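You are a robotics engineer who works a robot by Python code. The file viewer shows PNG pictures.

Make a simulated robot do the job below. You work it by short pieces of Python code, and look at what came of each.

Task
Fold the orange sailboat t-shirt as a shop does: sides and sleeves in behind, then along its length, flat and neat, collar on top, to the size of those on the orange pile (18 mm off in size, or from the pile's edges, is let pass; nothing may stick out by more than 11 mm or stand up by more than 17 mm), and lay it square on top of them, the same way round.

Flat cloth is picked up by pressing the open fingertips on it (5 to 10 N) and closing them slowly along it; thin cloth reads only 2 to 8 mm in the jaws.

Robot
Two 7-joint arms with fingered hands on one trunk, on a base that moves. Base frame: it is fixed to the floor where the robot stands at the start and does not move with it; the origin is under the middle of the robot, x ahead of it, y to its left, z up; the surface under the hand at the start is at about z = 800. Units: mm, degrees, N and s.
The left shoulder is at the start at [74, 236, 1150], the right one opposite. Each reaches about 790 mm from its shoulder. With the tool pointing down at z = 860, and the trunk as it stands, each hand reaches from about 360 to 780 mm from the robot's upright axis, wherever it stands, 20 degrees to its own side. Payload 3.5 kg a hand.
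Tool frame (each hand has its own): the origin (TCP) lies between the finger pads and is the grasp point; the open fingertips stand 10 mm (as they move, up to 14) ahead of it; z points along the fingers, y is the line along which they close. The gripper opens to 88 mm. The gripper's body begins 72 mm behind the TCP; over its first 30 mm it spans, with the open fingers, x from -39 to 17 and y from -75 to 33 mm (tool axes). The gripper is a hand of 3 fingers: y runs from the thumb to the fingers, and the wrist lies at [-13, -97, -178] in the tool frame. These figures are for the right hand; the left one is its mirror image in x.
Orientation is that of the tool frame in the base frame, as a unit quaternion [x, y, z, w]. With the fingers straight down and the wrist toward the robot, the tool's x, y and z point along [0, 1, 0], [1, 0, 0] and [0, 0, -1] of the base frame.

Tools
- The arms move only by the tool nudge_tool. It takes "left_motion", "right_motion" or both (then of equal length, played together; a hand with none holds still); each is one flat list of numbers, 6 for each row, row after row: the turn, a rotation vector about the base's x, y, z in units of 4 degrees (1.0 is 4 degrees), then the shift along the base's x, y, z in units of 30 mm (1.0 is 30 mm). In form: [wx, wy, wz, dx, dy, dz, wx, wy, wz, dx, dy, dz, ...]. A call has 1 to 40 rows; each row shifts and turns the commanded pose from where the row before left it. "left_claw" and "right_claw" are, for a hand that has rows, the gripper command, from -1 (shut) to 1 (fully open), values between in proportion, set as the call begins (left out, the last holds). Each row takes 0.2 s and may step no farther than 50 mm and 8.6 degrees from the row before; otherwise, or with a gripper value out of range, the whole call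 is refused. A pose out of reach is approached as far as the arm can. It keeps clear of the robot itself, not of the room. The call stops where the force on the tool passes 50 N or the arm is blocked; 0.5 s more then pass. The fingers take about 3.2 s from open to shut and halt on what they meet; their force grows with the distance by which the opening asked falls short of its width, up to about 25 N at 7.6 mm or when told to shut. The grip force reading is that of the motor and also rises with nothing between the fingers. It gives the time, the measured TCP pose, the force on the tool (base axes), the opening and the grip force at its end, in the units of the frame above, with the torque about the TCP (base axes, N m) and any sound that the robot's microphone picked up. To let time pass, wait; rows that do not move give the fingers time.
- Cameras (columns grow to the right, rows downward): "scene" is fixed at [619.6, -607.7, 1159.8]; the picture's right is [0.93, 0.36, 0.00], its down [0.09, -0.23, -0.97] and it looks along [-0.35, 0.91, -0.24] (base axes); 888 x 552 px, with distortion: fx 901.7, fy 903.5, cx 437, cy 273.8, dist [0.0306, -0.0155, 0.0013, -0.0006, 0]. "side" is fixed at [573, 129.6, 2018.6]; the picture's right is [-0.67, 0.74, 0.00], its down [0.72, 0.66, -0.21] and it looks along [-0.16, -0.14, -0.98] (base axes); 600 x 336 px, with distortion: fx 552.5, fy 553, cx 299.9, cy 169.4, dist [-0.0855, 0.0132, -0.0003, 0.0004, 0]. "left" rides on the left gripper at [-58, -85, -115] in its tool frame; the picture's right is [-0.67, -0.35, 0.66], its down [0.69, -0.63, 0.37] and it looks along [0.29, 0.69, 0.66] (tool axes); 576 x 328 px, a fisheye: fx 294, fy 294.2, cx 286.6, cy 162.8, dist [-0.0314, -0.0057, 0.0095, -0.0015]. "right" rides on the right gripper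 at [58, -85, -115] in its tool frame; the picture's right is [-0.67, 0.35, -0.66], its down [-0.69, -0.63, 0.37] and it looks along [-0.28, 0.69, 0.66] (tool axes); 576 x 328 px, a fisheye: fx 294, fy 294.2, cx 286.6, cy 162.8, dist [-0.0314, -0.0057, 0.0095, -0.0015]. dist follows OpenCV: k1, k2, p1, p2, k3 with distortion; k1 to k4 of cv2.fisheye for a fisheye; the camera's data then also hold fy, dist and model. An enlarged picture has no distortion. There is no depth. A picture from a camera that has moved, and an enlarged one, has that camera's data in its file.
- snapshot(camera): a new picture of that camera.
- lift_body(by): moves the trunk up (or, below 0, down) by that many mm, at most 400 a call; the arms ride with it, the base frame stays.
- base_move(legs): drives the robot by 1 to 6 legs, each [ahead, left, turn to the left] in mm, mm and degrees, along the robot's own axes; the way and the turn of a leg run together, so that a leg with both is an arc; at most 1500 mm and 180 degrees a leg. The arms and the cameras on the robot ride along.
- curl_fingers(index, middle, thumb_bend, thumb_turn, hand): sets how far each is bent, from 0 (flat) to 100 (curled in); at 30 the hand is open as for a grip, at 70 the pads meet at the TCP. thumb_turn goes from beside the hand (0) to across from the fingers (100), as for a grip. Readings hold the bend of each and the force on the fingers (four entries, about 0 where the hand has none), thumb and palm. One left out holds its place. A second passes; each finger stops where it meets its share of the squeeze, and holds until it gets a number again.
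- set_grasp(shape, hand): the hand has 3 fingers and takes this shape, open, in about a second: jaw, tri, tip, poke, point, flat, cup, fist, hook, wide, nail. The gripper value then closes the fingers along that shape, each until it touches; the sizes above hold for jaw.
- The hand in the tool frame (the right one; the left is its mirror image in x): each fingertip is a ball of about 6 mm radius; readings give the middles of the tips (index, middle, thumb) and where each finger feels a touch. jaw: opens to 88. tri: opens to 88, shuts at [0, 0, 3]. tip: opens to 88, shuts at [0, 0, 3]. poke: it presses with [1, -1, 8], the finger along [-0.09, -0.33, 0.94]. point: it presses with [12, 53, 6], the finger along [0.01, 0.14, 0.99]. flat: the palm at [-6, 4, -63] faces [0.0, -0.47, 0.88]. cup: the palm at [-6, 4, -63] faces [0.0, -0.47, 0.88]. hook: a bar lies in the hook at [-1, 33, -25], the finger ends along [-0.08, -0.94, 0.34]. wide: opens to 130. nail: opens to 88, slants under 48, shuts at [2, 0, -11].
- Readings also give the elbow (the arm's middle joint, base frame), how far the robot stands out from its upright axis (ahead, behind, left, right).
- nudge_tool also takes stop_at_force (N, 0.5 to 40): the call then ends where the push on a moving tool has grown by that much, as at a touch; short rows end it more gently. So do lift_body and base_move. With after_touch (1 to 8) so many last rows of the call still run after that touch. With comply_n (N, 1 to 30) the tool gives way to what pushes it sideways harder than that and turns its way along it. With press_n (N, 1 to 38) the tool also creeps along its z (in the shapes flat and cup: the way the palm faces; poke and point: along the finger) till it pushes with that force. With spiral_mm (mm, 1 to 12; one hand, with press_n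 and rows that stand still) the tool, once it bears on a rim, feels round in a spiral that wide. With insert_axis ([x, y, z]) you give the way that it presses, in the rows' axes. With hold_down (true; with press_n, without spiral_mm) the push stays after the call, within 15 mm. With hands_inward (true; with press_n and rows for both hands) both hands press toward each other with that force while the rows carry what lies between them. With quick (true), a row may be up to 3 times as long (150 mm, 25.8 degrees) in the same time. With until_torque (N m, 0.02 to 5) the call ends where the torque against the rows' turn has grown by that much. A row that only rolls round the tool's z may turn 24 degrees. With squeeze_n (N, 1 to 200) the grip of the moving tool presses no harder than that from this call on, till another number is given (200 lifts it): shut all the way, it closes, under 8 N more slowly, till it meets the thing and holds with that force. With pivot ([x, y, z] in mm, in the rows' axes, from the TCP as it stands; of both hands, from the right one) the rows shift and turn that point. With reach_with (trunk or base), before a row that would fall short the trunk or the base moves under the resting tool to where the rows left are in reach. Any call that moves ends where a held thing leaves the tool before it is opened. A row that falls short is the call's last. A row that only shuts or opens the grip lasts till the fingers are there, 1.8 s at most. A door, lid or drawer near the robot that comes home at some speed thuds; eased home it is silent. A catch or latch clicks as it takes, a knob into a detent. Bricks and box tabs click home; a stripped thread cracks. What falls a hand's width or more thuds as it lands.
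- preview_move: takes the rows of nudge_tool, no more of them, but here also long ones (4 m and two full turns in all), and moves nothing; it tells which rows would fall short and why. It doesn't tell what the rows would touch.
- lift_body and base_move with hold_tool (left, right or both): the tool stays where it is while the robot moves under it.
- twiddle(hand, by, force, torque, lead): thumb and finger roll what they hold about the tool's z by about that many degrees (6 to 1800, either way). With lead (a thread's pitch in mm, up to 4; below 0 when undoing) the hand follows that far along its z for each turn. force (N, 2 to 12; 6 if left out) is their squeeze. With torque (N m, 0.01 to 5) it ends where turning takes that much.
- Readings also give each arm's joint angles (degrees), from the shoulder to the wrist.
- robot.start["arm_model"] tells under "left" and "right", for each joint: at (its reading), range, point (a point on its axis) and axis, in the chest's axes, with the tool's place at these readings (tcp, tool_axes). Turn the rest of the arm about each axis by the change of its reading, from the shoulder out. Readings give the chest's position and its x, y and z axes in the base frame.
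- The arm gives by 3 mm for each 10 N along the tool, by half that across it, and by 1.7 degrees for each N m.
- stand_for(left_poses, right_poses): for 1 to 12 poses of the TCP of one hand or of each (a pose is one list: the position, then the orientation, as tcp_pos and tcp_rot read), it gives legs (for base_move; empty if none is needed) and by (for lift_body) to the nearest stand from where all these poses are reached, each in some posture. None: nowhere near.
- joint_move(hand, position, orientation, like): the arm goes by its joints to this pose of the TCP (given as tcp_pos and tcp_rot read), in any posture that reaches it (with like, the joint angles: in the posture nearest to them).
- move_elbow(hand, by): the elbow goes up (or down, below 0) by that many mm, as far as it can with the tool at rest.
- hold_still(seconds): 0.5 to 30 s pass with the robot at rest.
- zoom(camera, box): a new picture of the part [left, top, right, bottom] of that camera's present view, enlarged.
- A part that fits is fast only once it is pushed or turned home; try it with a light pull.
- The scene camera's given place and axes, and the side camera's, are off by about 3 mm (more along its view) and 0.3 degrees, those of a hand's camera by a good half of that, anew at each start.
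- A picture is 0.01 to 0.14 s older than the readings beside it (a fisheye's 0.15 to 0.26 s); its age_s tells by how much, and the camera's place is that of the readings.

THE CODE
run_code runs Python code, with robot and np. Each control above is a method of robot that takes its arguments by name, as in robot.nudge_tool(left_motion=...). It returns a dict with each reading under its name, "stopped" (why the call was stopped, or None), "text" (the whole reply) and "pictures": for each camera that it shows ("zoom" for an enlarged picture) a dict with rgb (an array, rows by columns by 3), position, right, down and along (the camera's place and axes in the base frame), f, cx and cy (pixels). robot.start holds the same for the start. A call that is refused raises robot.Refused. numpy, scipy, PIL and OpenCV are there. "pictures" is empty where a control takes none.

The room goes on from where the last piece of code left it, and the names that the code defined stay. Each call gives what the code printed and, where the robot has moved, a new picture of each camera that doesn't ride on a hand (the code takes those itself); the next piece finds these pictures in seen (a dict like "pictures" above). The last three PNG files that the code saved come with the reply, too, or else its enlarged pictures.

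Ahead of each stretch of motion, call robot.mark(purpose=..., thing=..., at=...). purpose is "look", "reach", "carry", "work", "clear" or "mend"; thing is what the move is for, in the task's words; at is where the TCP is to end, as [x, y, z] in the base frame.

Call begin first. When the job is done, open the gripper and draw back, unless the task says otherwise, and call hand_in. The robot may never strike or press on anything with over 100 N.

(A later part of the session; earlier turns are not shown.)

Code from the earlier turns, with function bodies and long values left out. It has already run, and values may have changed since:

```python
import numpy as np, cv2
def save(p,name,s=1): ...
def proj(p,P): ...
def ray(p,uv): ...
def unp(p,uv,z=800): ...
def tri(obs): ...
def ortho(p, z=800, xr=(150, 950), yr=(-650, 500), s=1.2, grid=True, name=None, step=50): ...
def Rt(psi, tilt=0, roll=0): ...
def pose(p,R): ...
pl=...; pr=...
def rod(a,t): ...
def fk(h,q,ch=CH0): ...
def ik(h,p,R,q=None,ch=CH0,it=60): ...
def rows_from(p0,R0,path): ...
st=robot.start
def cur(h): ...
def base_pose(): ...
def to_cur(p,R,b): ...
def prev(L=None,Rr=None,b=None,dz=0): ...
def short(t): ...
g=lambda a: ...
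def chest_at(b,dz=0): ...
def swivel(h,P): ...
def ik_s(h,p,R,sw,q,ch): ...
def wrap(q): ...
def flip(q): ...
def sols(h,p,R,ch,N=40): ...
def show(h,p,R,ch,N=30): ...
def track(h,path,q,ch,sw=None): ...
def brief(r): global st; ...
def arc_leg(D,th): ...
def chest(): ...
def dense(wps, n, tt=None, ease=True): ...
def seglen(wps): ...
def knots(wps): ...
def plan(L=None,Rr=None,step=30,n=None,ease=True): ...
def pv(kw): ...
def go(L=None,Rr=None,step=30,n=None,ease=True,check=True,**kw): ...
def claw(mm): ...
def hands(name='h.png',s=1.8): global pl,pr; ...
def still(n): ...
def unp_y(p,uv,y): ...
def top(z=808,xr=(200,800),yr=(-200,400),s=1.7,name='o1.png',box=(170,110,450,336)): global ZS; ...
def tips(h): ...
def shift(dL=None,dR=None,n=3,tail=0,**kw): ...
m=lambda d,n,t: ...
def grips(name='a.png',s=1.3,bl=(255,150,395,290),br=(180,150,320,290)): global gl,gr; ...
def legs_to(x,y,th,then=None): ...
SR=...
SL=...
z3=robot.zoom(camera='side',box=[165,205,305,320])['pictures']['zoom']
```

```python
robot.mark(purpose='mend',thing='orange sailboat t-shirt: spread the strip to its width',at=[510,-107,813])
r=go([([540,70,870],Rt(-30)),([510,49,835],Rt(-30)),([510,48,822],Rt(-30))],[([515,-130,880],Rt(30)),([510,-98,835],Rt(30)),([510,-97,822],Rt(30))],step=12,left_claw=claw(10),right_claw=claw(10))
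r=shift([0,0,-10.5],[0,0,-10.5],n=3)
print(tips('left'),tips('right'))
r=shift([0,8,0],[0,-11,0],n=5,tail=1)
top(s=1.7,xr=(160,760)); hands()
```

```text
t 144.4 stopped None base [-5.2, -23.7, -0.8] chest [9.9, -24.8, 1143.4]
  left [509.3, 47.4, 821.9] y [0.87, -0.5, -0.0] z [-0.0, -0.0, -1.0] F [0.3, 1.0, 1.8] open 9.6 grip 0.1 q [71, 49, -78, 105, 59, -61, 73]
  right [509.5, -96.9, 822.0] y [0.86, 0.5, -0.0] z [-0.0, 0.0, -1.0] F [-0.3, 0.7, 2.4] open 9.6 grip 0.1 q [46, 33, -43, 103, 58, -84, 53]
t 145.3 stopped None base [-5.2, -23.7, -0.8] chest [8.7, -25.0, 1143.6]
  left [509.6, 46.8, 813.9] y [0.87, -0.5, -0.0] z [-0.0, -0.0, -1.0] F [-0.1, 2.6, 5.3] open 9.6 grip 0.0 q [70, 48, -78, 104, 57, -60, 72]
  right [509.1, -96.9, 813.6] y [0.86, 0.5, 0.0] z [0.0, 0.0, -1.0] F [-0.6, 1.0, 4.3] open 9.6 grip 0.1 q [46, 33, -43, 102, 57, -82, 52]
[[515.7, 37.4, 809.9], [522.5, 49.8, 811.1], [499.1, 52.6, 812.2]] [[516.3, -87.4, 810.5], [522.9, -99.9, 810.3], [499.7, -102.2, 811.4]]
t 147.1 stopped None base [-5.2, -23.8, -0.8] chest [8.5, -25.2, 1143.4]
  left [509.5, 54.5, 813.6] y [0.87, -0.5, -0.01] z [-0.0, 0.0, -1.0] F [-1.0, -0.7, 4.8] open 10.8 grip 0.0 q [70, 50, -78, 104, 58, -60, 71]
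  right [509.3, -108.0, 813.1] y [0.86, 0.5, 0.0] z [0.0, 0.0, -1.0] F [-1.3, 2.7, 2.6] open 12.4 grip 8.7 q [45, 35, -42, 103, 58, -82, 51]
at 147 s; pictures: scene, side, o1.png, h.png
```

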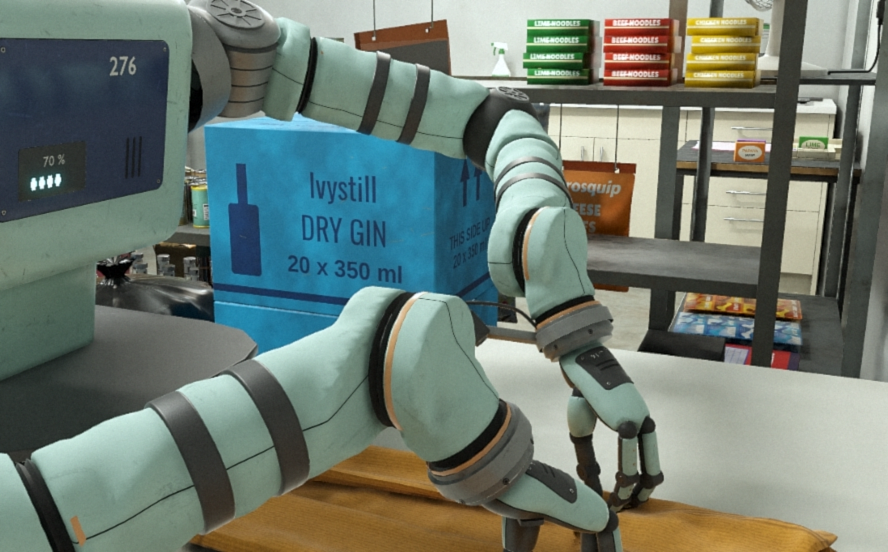

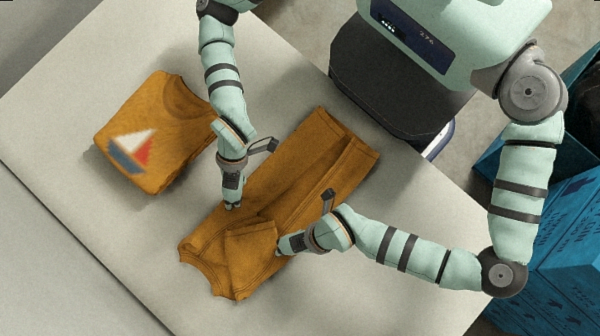

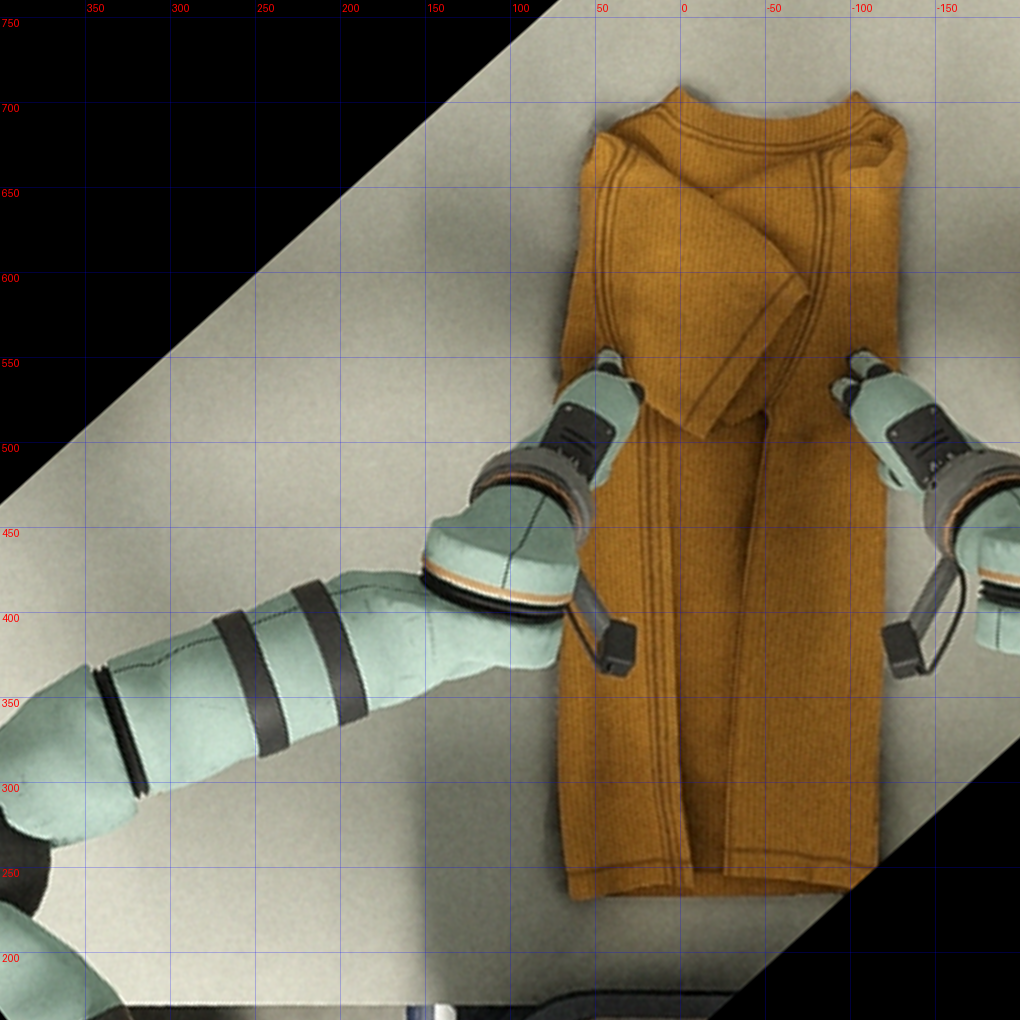

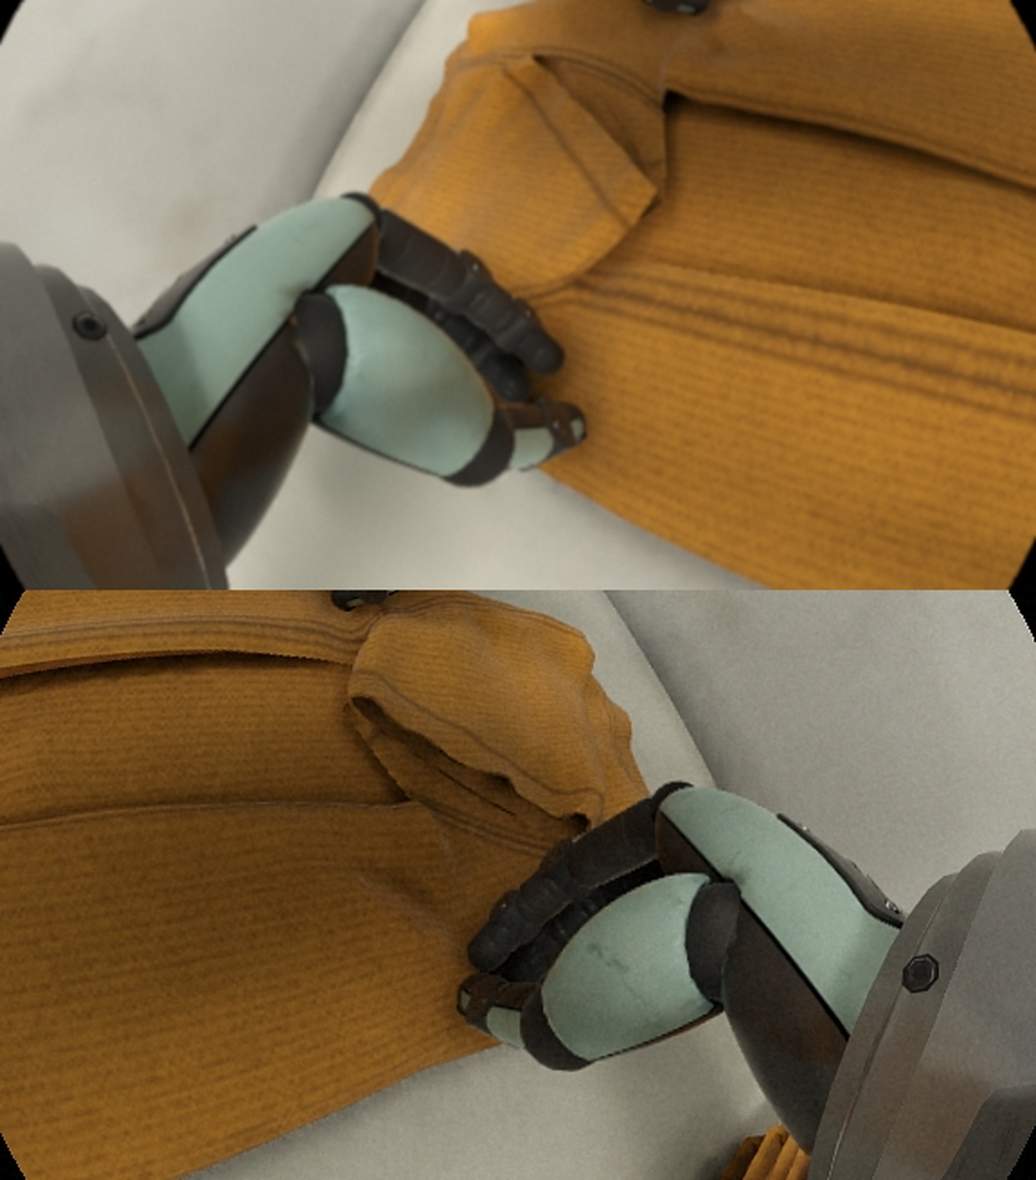

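```python
robot.mark(purpose='reach',thing='orange sailboat t-shirt, collar',at=[677,-106,811])
r=go([([510,55,840],Rt(-30)),([580,40,870],Rt(-28)),([668,10,855],Rt(-25)),([676,6,835],Rt(-25))],
     [([510,-108,840],Rt(30)),([580,-110,870],Rt(28)),([668,-107,855],Rt(25)),([676,-106,835],Rt(25))],step=16,left_claw=claw(21),right_claw=claw(21))
if r:
    print(tips('left'),tips('right')); hands()
    a=ortho(pl,z=807,xr=(600,750),yr=(-150,80),s=3.2,step=20); b=ortho(pr,z=807,xr=(600,750),yr=(-150,80),s=3.2,step=20)
    save(np.hstack([a,b]),'o2.png'); top(s=1.7,xr=(160,760))
```

```text
t 150.9 stopped None base [-5.2, -23.7, -0.8] chest [11.2, -25.1, 1142.4]
  left [677.0, 6.8, 832.6] y [0.91, -0.42, 0.0] z [-0.0, -0.0, -1.0] F [-0.4, 1.3, 0.5] open 20.8 grip 0.1 q [82, 24, -74, 49, 80, -50, 37]
  right [676.0, -106.0, 833.2] y [0.91, 0.42, -0.01] z [-0.01, -0.0, -1.0] F [0.4, 1.6, 1.2] open 20.0 grip 0.0 q [68, 20, -39, 52, 63, -67, 27]
[[690.0, -5.2, 828.3], [696.0, 7.1, 830.0], [662.0, 13.4, 829.9]] [[688.5, -95.2, 829.4], [695.6, -106.8, 830.3], [660.2, -113.8, 831.8]]
at 151 s; pictures: scene, side, h.png, o2.png, o1.png
```

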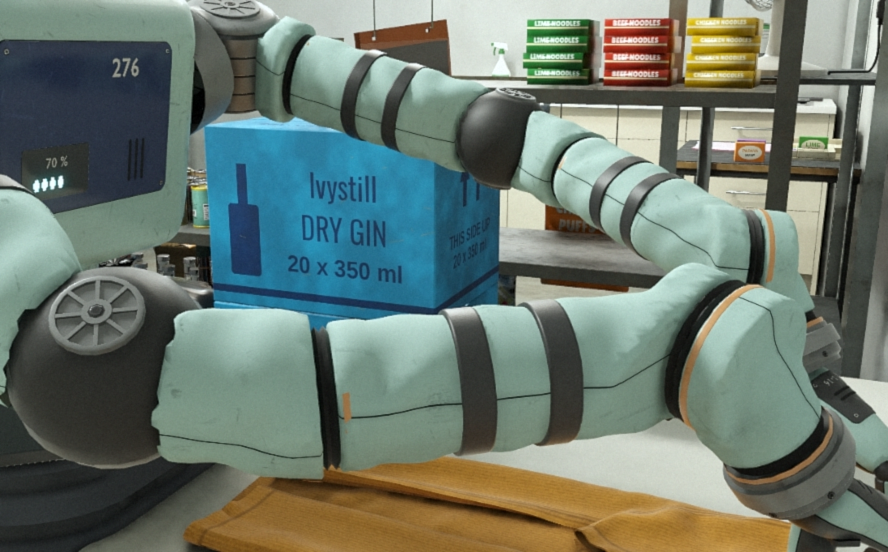

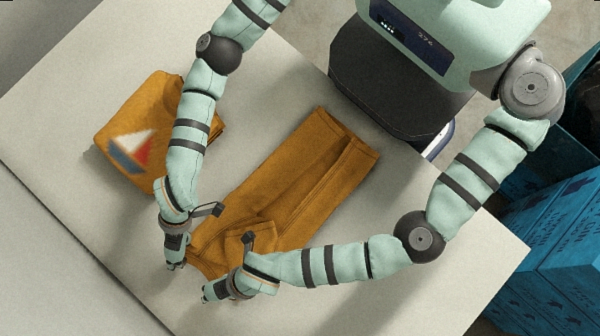

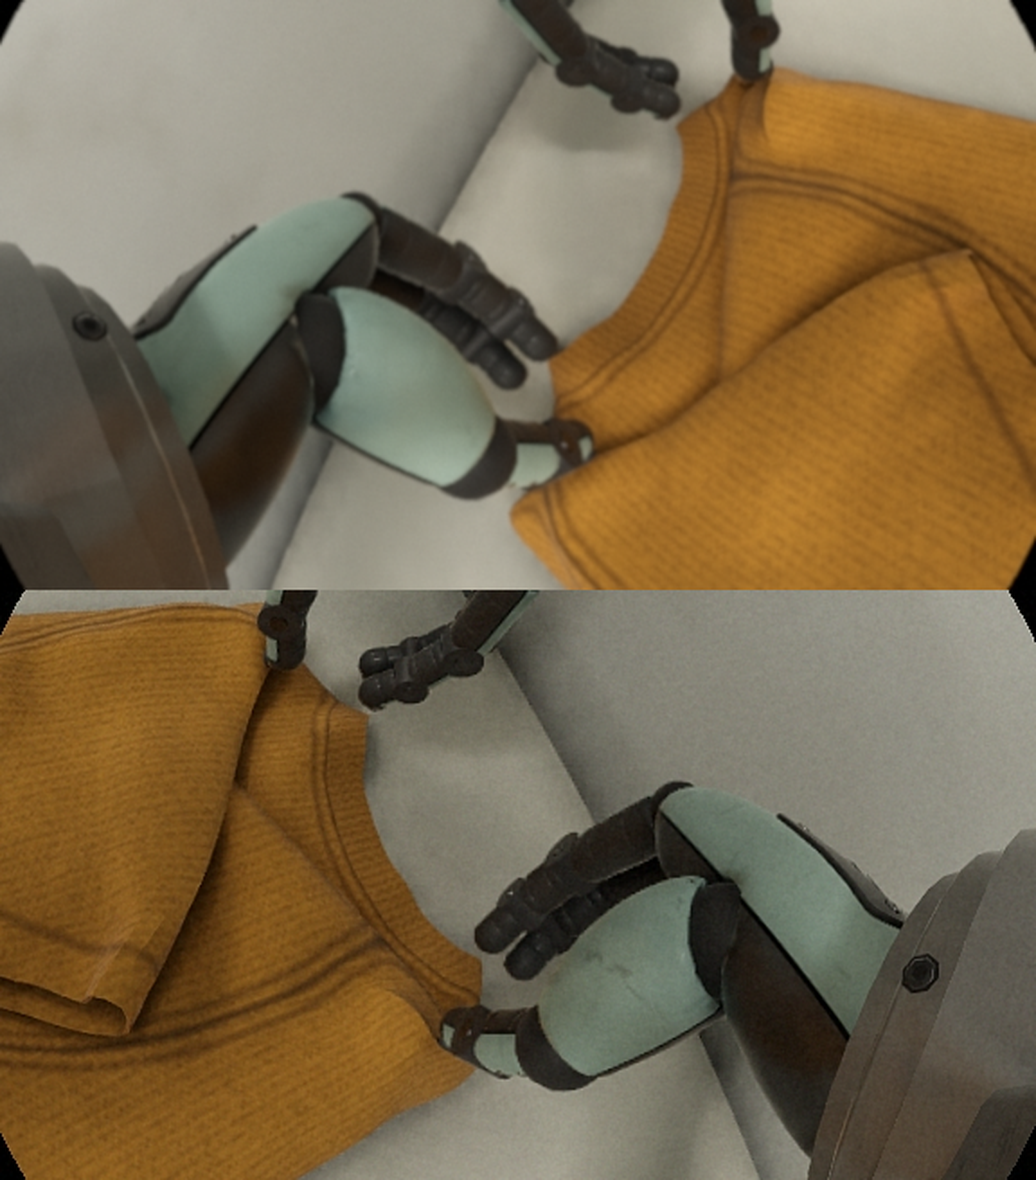

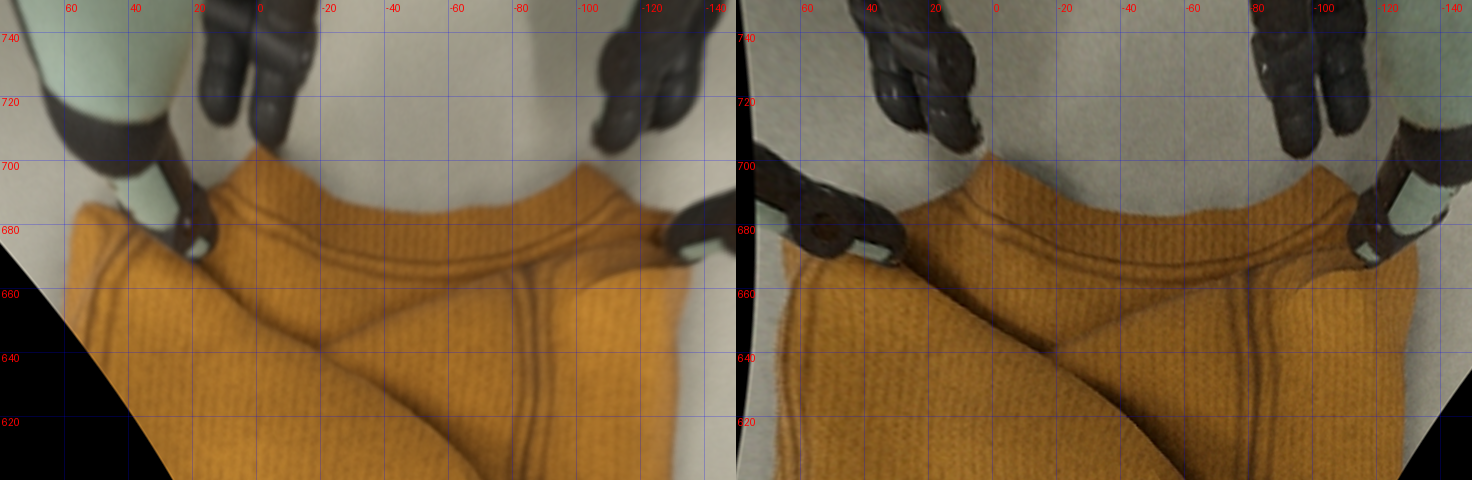

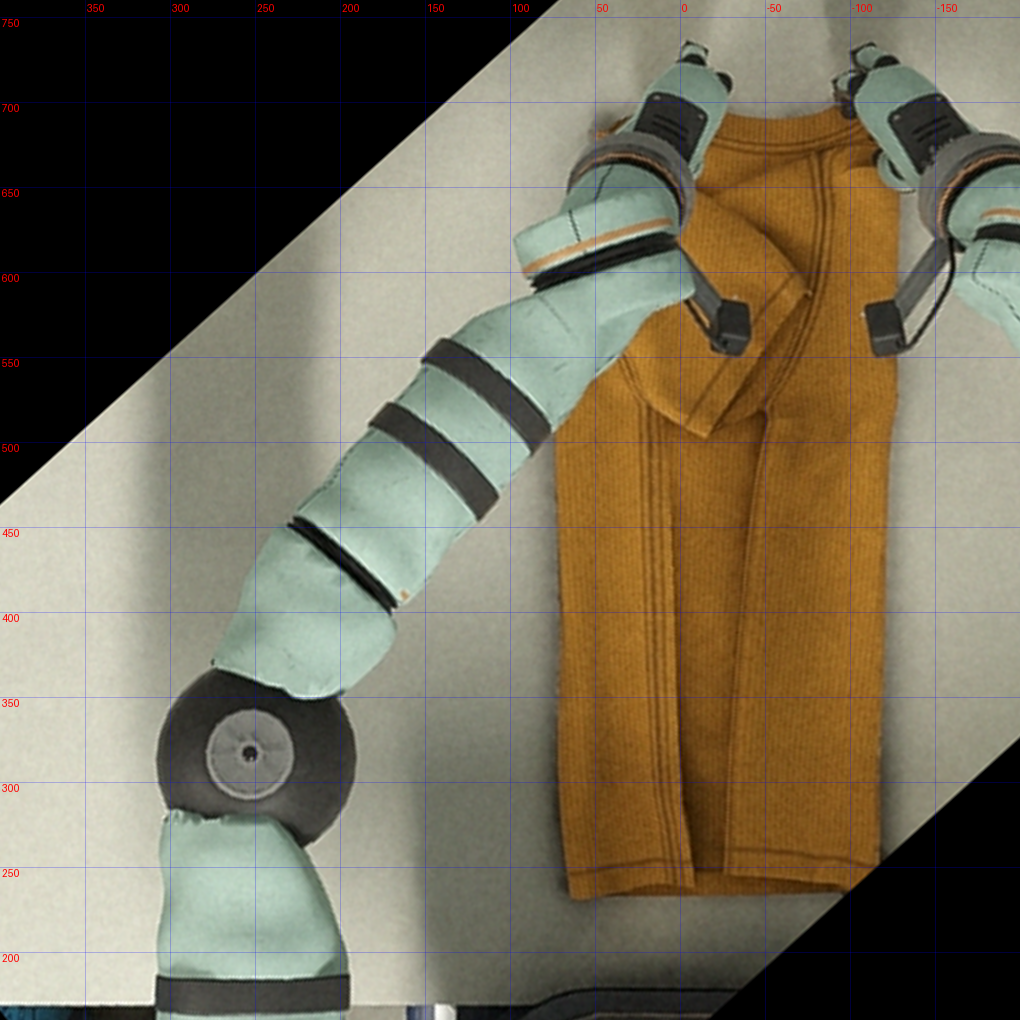

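```python
r=go([([674,7,818],Rt(-25)),([674,7,810.5],Rt(-25))],[([672,-104,818],Rt(25)),([672,-104,810],Rt(25))],n=6,check=False)
print(tips('left'),tips('right'))
r=brief(robot.nudge_tool(left_motion=m([-6,2.5,0],4,4),right_motion=m([-6,-2.5,0],4,4),press_n=6,left_claw=-1,right_claw=-1))
print(tips('left'),tips('right'))
grips('b.png')
robot.mark(purpose='work',thing='orange sailboat t-shirt: fold the collar end over to the hem',at=[240,-90,842])
r=go([([666,9.5,835],Rt(-25,2)),([658,10,875],Rt(-25,6))],[([664,-106.5,835],Rt(25,2)),([656,-106,875],Rt(25,6))],step=9)
hands(); grips()
```

```text
t 152.6 stopped None base [-5.2, -23.8, -0.8] chest [9.4, -25.1, 1142.6]
  left [673.2, 6.9, 812.5] y [0.91, -0.42, 0.0] z [-0.0, -0.0, -1.0] F [0.4, 2.1, 6.3] open 20.8 grip 0.1 q [80, 22, -74, 46, 79, -48, 36]
  right [672.5, -103.8, 812.8] y [0.91, 0.42, -0.0] z [-0.0, -0.0, -1.0] F [-0.8, 0.5, 7.0] open 21.6 grip 0.0 q [67, 19, -40, 50, 61, -63, 26]
[[686.2, -5.1, 808.2], [692.2, 7.2, 809.9], [658.5, 14.9, 810.1]] [[685.0, -93.0, 809.0], [692.1, -104.6, 810.0], [657.4, -111.9, 810.5]]
t 154.4 stopped None base [-5.2, -23.7, -0.8] chest [9.2, -25.1, 1142.5]
  left [667.9, 9.0, 812.0] y [0.91, -0.42, 0.0] z [0.0, -0.0, -1.0] F [-0.5, 3.0, 5.4] open 0.0 grip 25.0 q [80, 24, -75, 50, 77, -48, 39]
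  right [665.7, -106.1, 813.8] y [0.91, 0.42, -0.0] z [0.0, -0.0, -1.0] F [-2.7, 1.1, 5.4] open 0.0 grip 25.3 q [65, 21, -40, 54, 61, -64, 28]
[[668.3, 3.4, 808.5], [673.0, 16.7, 808.9], [660.7, 12.0, 809.1]] [[661.1, -102.9, 811.5], [672.7, -111.2, 809.4], [661.3, -109.3, 810.0]]
t 156.8 stopped None base [-5.2, -23.7, -0.8] chest [11.0, -25.0, 1142.4]
  left [657.7, 10.5, 872.2] y [0.9, -0.42, 0.1] z [0.09, -0.04, -0.99] F [-0.8, 1.1, -1.3] open 0.0 grip 3.0 q [81, 34, -73, 69, 68, -52, 54]
  right [656.8, -106.6, 873.0] y [0.9, 0.42, 0.11] z [0.1, 0.04, -0.99] F [1.3, 1.0, -0.2] open 0.0 grip 3.1 q [63, 27, -38, 71, 60, -70, 36]
at 159 s; pictures: scene, side, b.png, h.png, a.png
```

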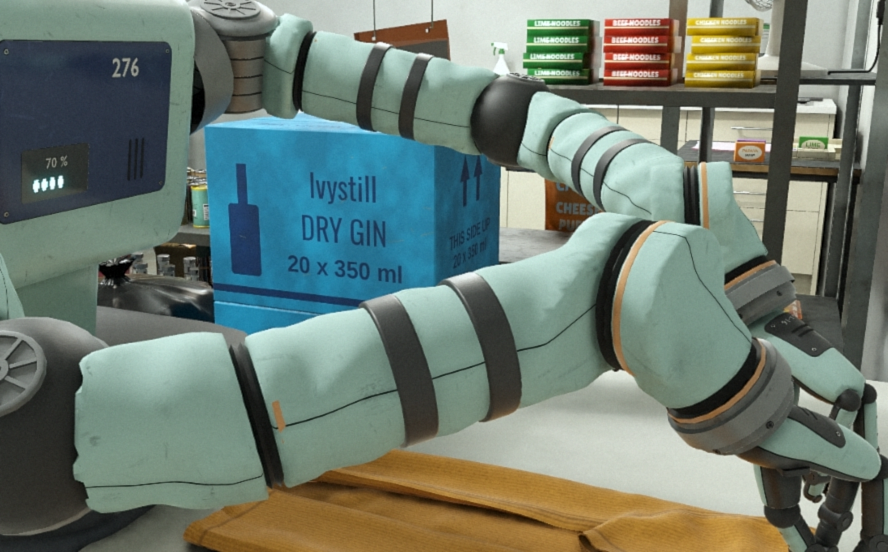

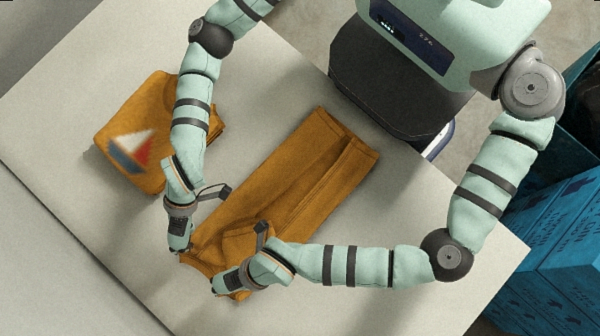

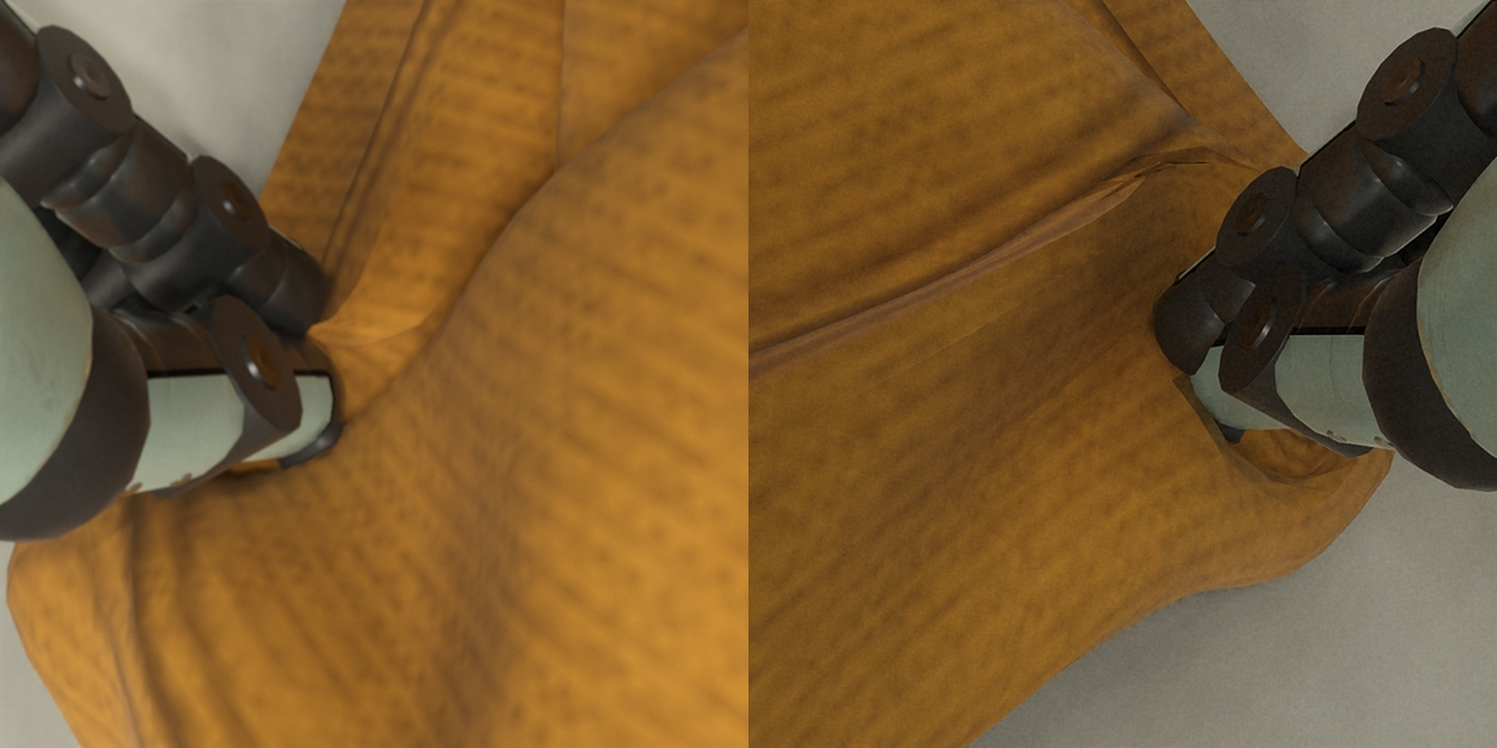

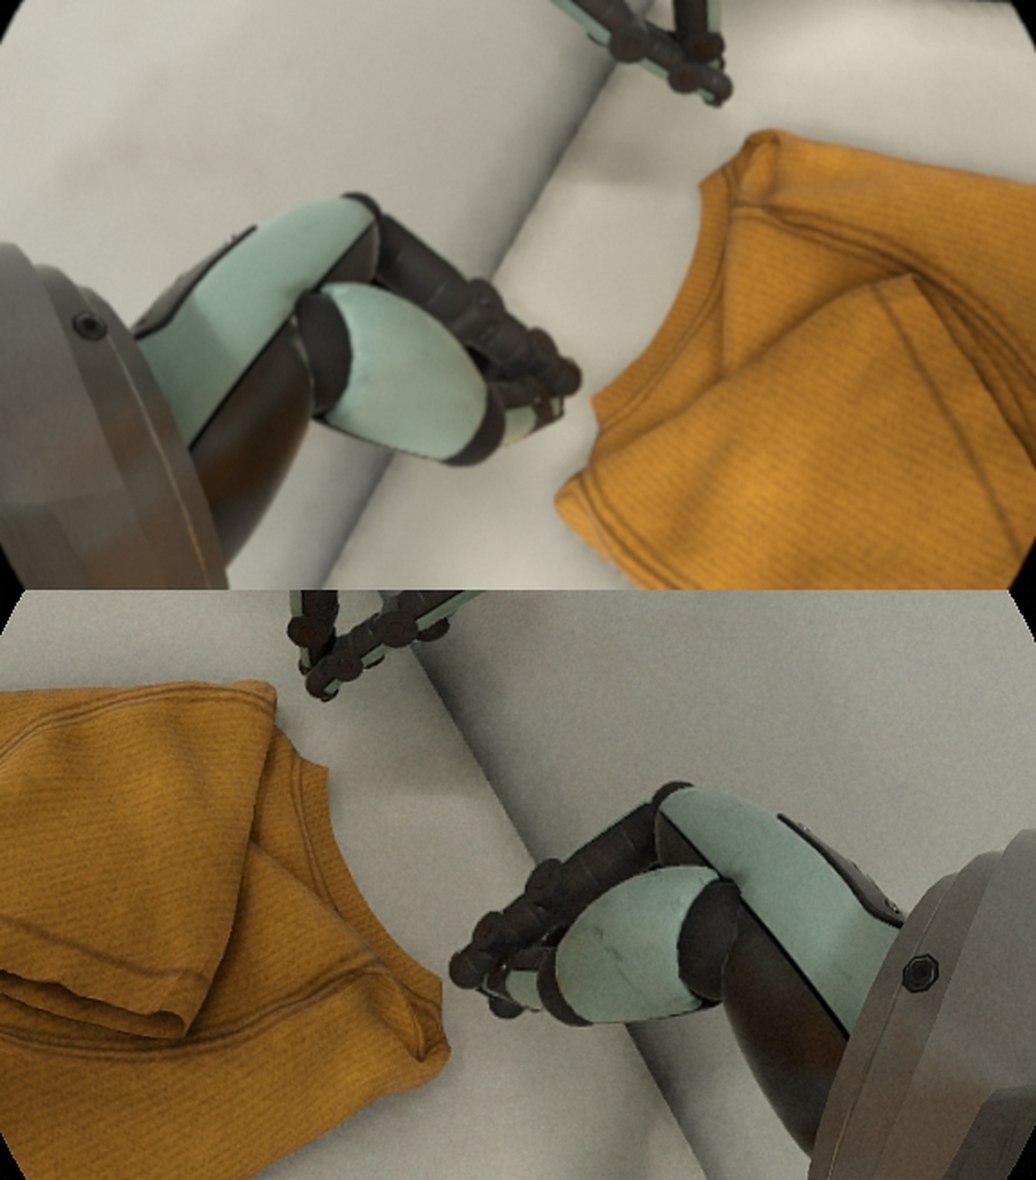

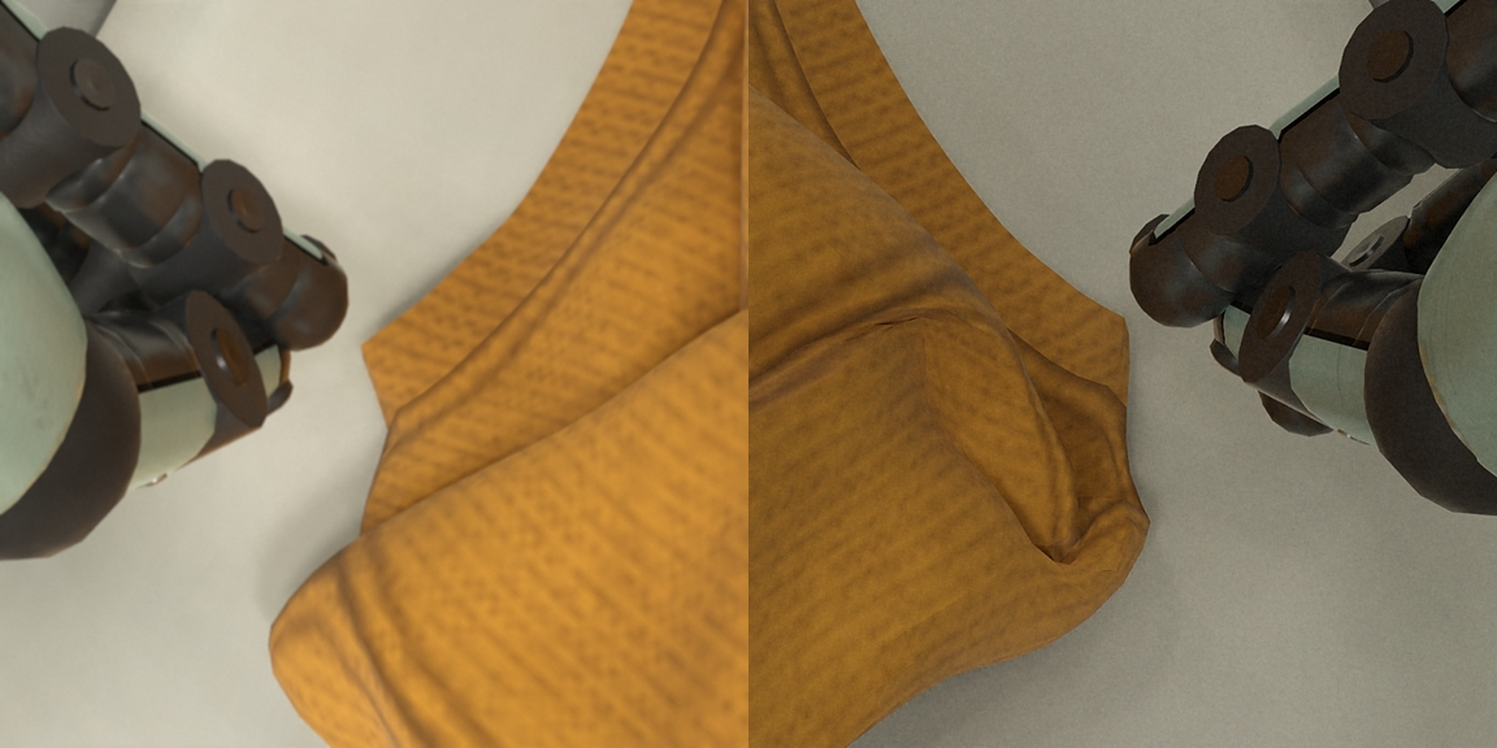

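```python
a=ortho(pl,z=807,xr=(590,740),yr=(-150,80),s=3.2,step=20); b=ortho(pr,z=807,xr=(590,740),yr=(-150,80),s=3.2,step=20)
save(np.hstack([a,b]),'o2.png')
z7=robot.zoom(camera='right',box=[170,170,270,290])['pictures']['zoom']; z8=robot.zoom(camera='left',box=[365,50,475,150])['pictures']['zoom']
save(np.hstack([z7['rgb'],z8['rgb']]),'a.png',1.3)
top(s=1.7,xr=(160,760))
```

```text
at 162 s; pictures: o2.png, a.png, o1.png
```

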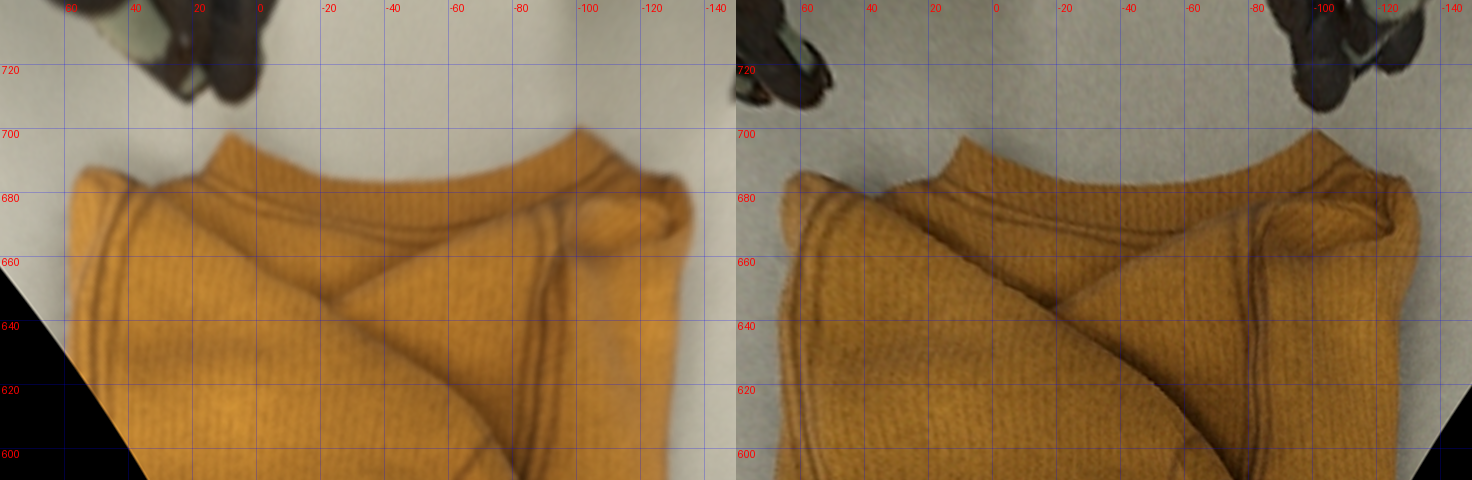

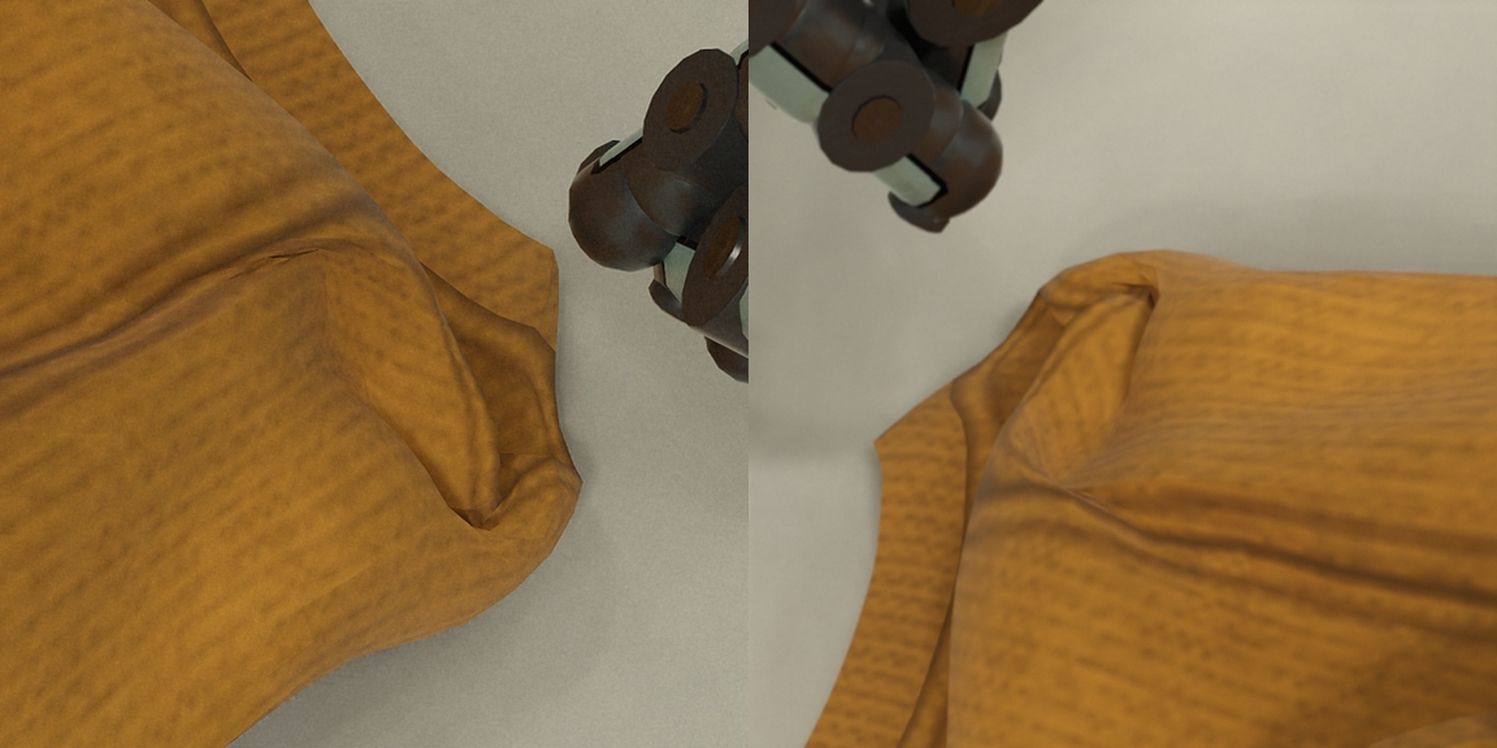

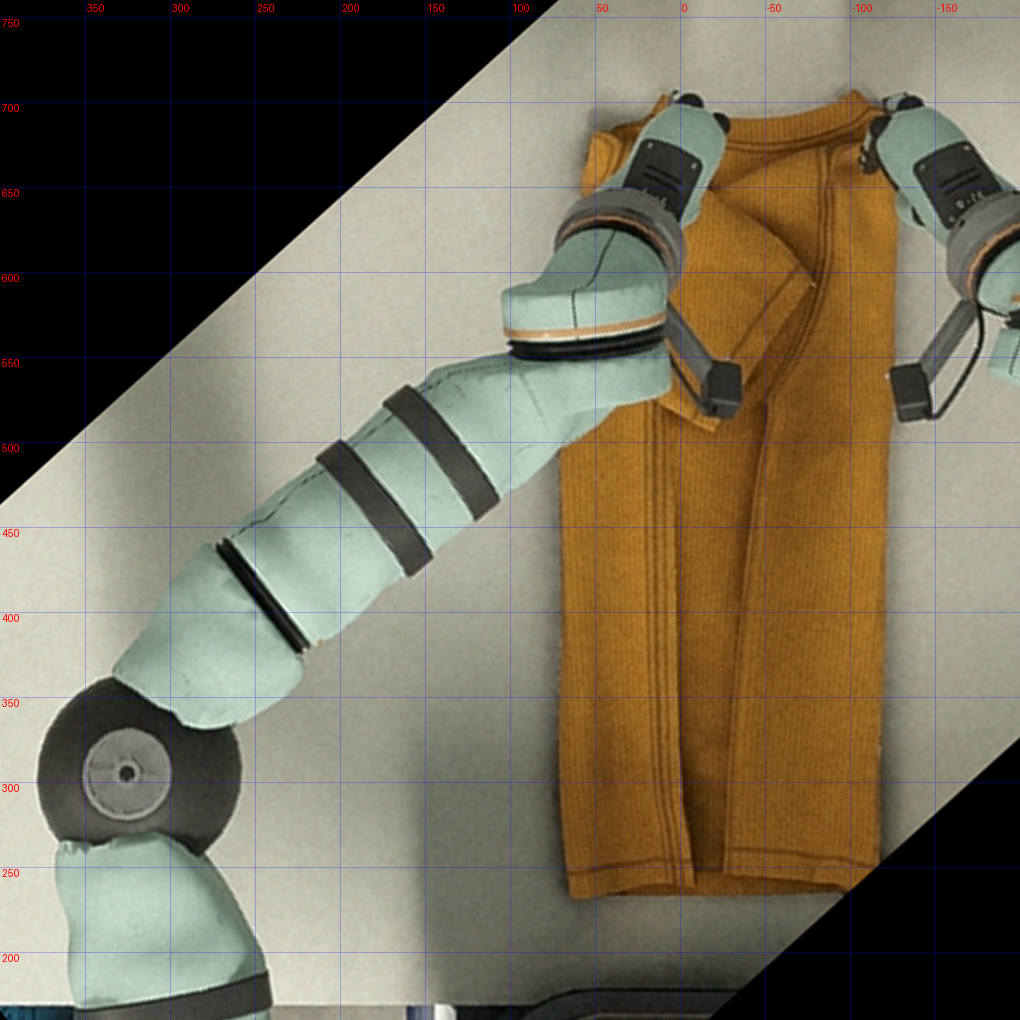

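```python
robot.mark(purpose='mend',thing='orange sailboat t-shirt, collar: grip anew',at=[668,-108,812])
RLc=Rt(-23,-4.5); RRc=Rt(23,-4.5)
r=go([([667,11,845],RLc),([667.5,11,822],RLc)],[([668,-107,845],RRc),([668.5,-107,822],RRc)],n=9,left_claw=claw(33),right_claw=claw(33))
r=shift([0,0,-12],[0,0,-12],n=3)
print(tips('left'),tips('right'))
grips('b.png')
```

```text
t 165.2 stopped None base [-5.2, -23.7, -0.8] chest [11.3, -25.1, 1142.4]
  left [668.1, 10.9, 821.8] y [0.92, -0.39, -0.08] z [-0.07, 0.03, -1.0] F [-0.9, 1.2, 0.9] open 33.6 grip 0.1 q [82, 22, -73, 46, 82, -56, 39]
  right [668.5, -106.9, 822.1] y [0.92, 0.39, -0.08] z [-0.07, -0.03, -1.0] F [0.0, 1.6, 0.6] open 32.4 grip 0.1 q [69, 19, -39, 49, 64, -70, 29]
t 166.4 stopped None base [-5.2, -23.7, -0.8] chest [9.4, -25.0, 1142.6]
  left [667.7, 10.9, 812.8] y [0.92, -0.39, -0.07] z [-0.07, 0.03, -1.0] F [0.5, 1.5, 8.0] open 33.6 grip 0.0 q [81, 21, -73, 44, 81, -54, 37]
  right [668.8, -106.6, 812.6] y [0.92, 0.39, -0.07] z [-0.07, -0.03, -1.0] F [-0.1, 1.7, 4.5] open 32.8 grip 0.1 q [69, 18, -39, 47, 63, -68, 27]
[[686.5, -2.2, 808.6], [691.7, 11.0, 808.7], [646.4, 20.0, 811.9]] [[686.8, -93.9, 808.0], [692.8, -106.3, 807.6], [647.7, -115.0, 811.9]]
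at 166 s; pictures: scene, side, b.png
```

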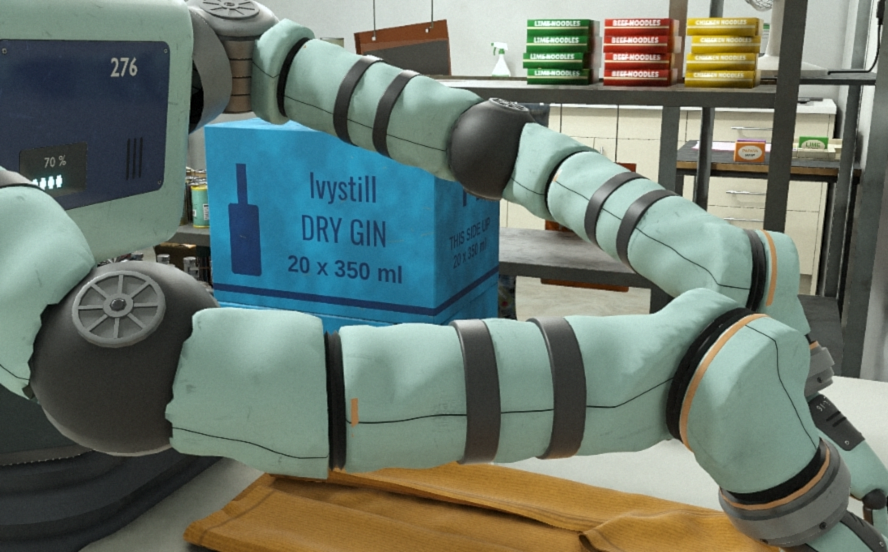

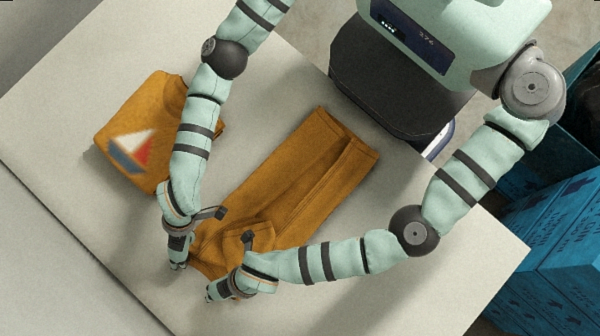

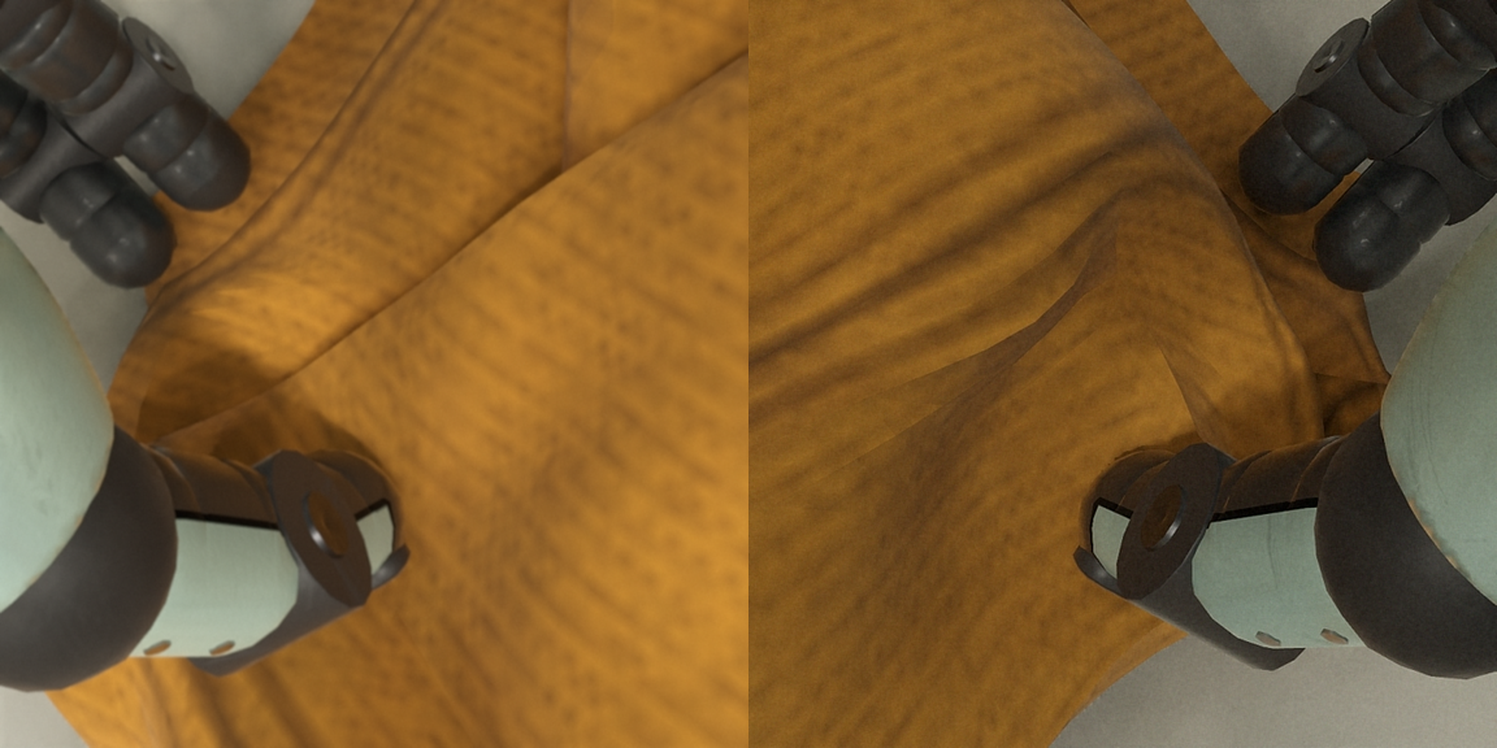

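```python
import inspect
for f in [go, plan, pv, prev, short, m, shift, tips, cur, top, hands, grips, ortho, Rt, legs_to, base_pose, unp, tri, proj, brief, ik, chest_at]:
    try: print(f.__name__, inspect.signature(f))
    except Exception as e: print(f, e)
print(st.keys())
print(cur('left'), cur('right'))
print(tips('left'), tips('right'))
hands()
```

```text
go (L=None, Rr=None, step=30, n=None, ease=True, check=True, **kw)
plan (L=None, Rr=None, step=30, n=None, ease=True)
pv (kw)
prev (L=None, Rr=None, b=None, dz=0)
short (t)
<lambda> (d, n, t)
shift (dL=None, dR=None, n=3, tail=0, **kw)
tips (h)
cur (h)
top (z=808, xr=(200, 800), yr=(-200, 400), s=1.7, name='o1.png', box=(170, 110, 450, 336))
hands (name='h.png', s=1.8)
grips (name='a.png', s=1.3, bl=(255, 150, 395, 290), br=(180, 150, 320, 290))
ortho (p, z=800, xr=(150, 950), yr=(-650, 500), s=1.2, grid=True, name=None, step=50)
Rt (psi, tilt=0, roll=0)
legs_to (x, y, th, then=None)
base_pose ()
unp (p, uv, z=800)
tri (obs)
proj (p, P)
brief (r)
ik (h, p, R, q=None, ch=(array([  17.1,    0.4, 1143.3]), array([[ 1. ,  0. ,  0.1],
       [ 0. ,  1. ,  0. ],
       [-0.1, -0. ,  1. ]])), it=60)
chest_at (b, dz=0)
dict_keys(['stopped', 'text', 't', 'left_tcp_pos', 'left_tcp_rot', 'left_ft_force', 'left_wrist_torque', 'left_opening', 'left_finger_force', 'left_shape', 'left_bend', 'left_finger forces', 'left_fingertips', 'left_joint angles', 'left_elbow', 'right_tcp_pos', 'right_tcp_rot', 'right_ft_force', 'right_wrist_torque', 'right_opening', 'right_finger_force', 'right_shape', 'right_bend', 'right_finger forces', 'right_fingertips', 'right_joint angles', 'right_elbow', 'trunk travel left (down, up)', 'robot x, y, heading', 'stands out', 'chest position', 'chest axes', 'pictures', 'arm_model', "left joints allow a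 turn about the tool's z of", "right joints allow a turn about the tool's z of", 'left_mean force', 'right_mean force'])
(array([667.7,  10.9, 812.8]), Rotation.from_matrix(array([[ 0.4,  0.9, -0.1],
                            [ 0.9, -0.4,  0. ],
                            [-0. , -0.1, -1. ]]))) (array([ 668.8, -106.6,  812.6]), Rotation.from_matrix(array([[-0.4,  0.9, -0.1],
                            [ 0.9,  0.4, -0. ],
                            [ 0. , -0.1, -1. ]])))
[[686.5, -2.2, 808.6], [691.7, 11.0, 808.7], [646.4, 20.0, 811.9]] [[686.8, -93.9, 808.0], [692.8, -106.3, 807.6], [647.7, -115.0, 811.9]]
at 166 s; pictures: h.png
```

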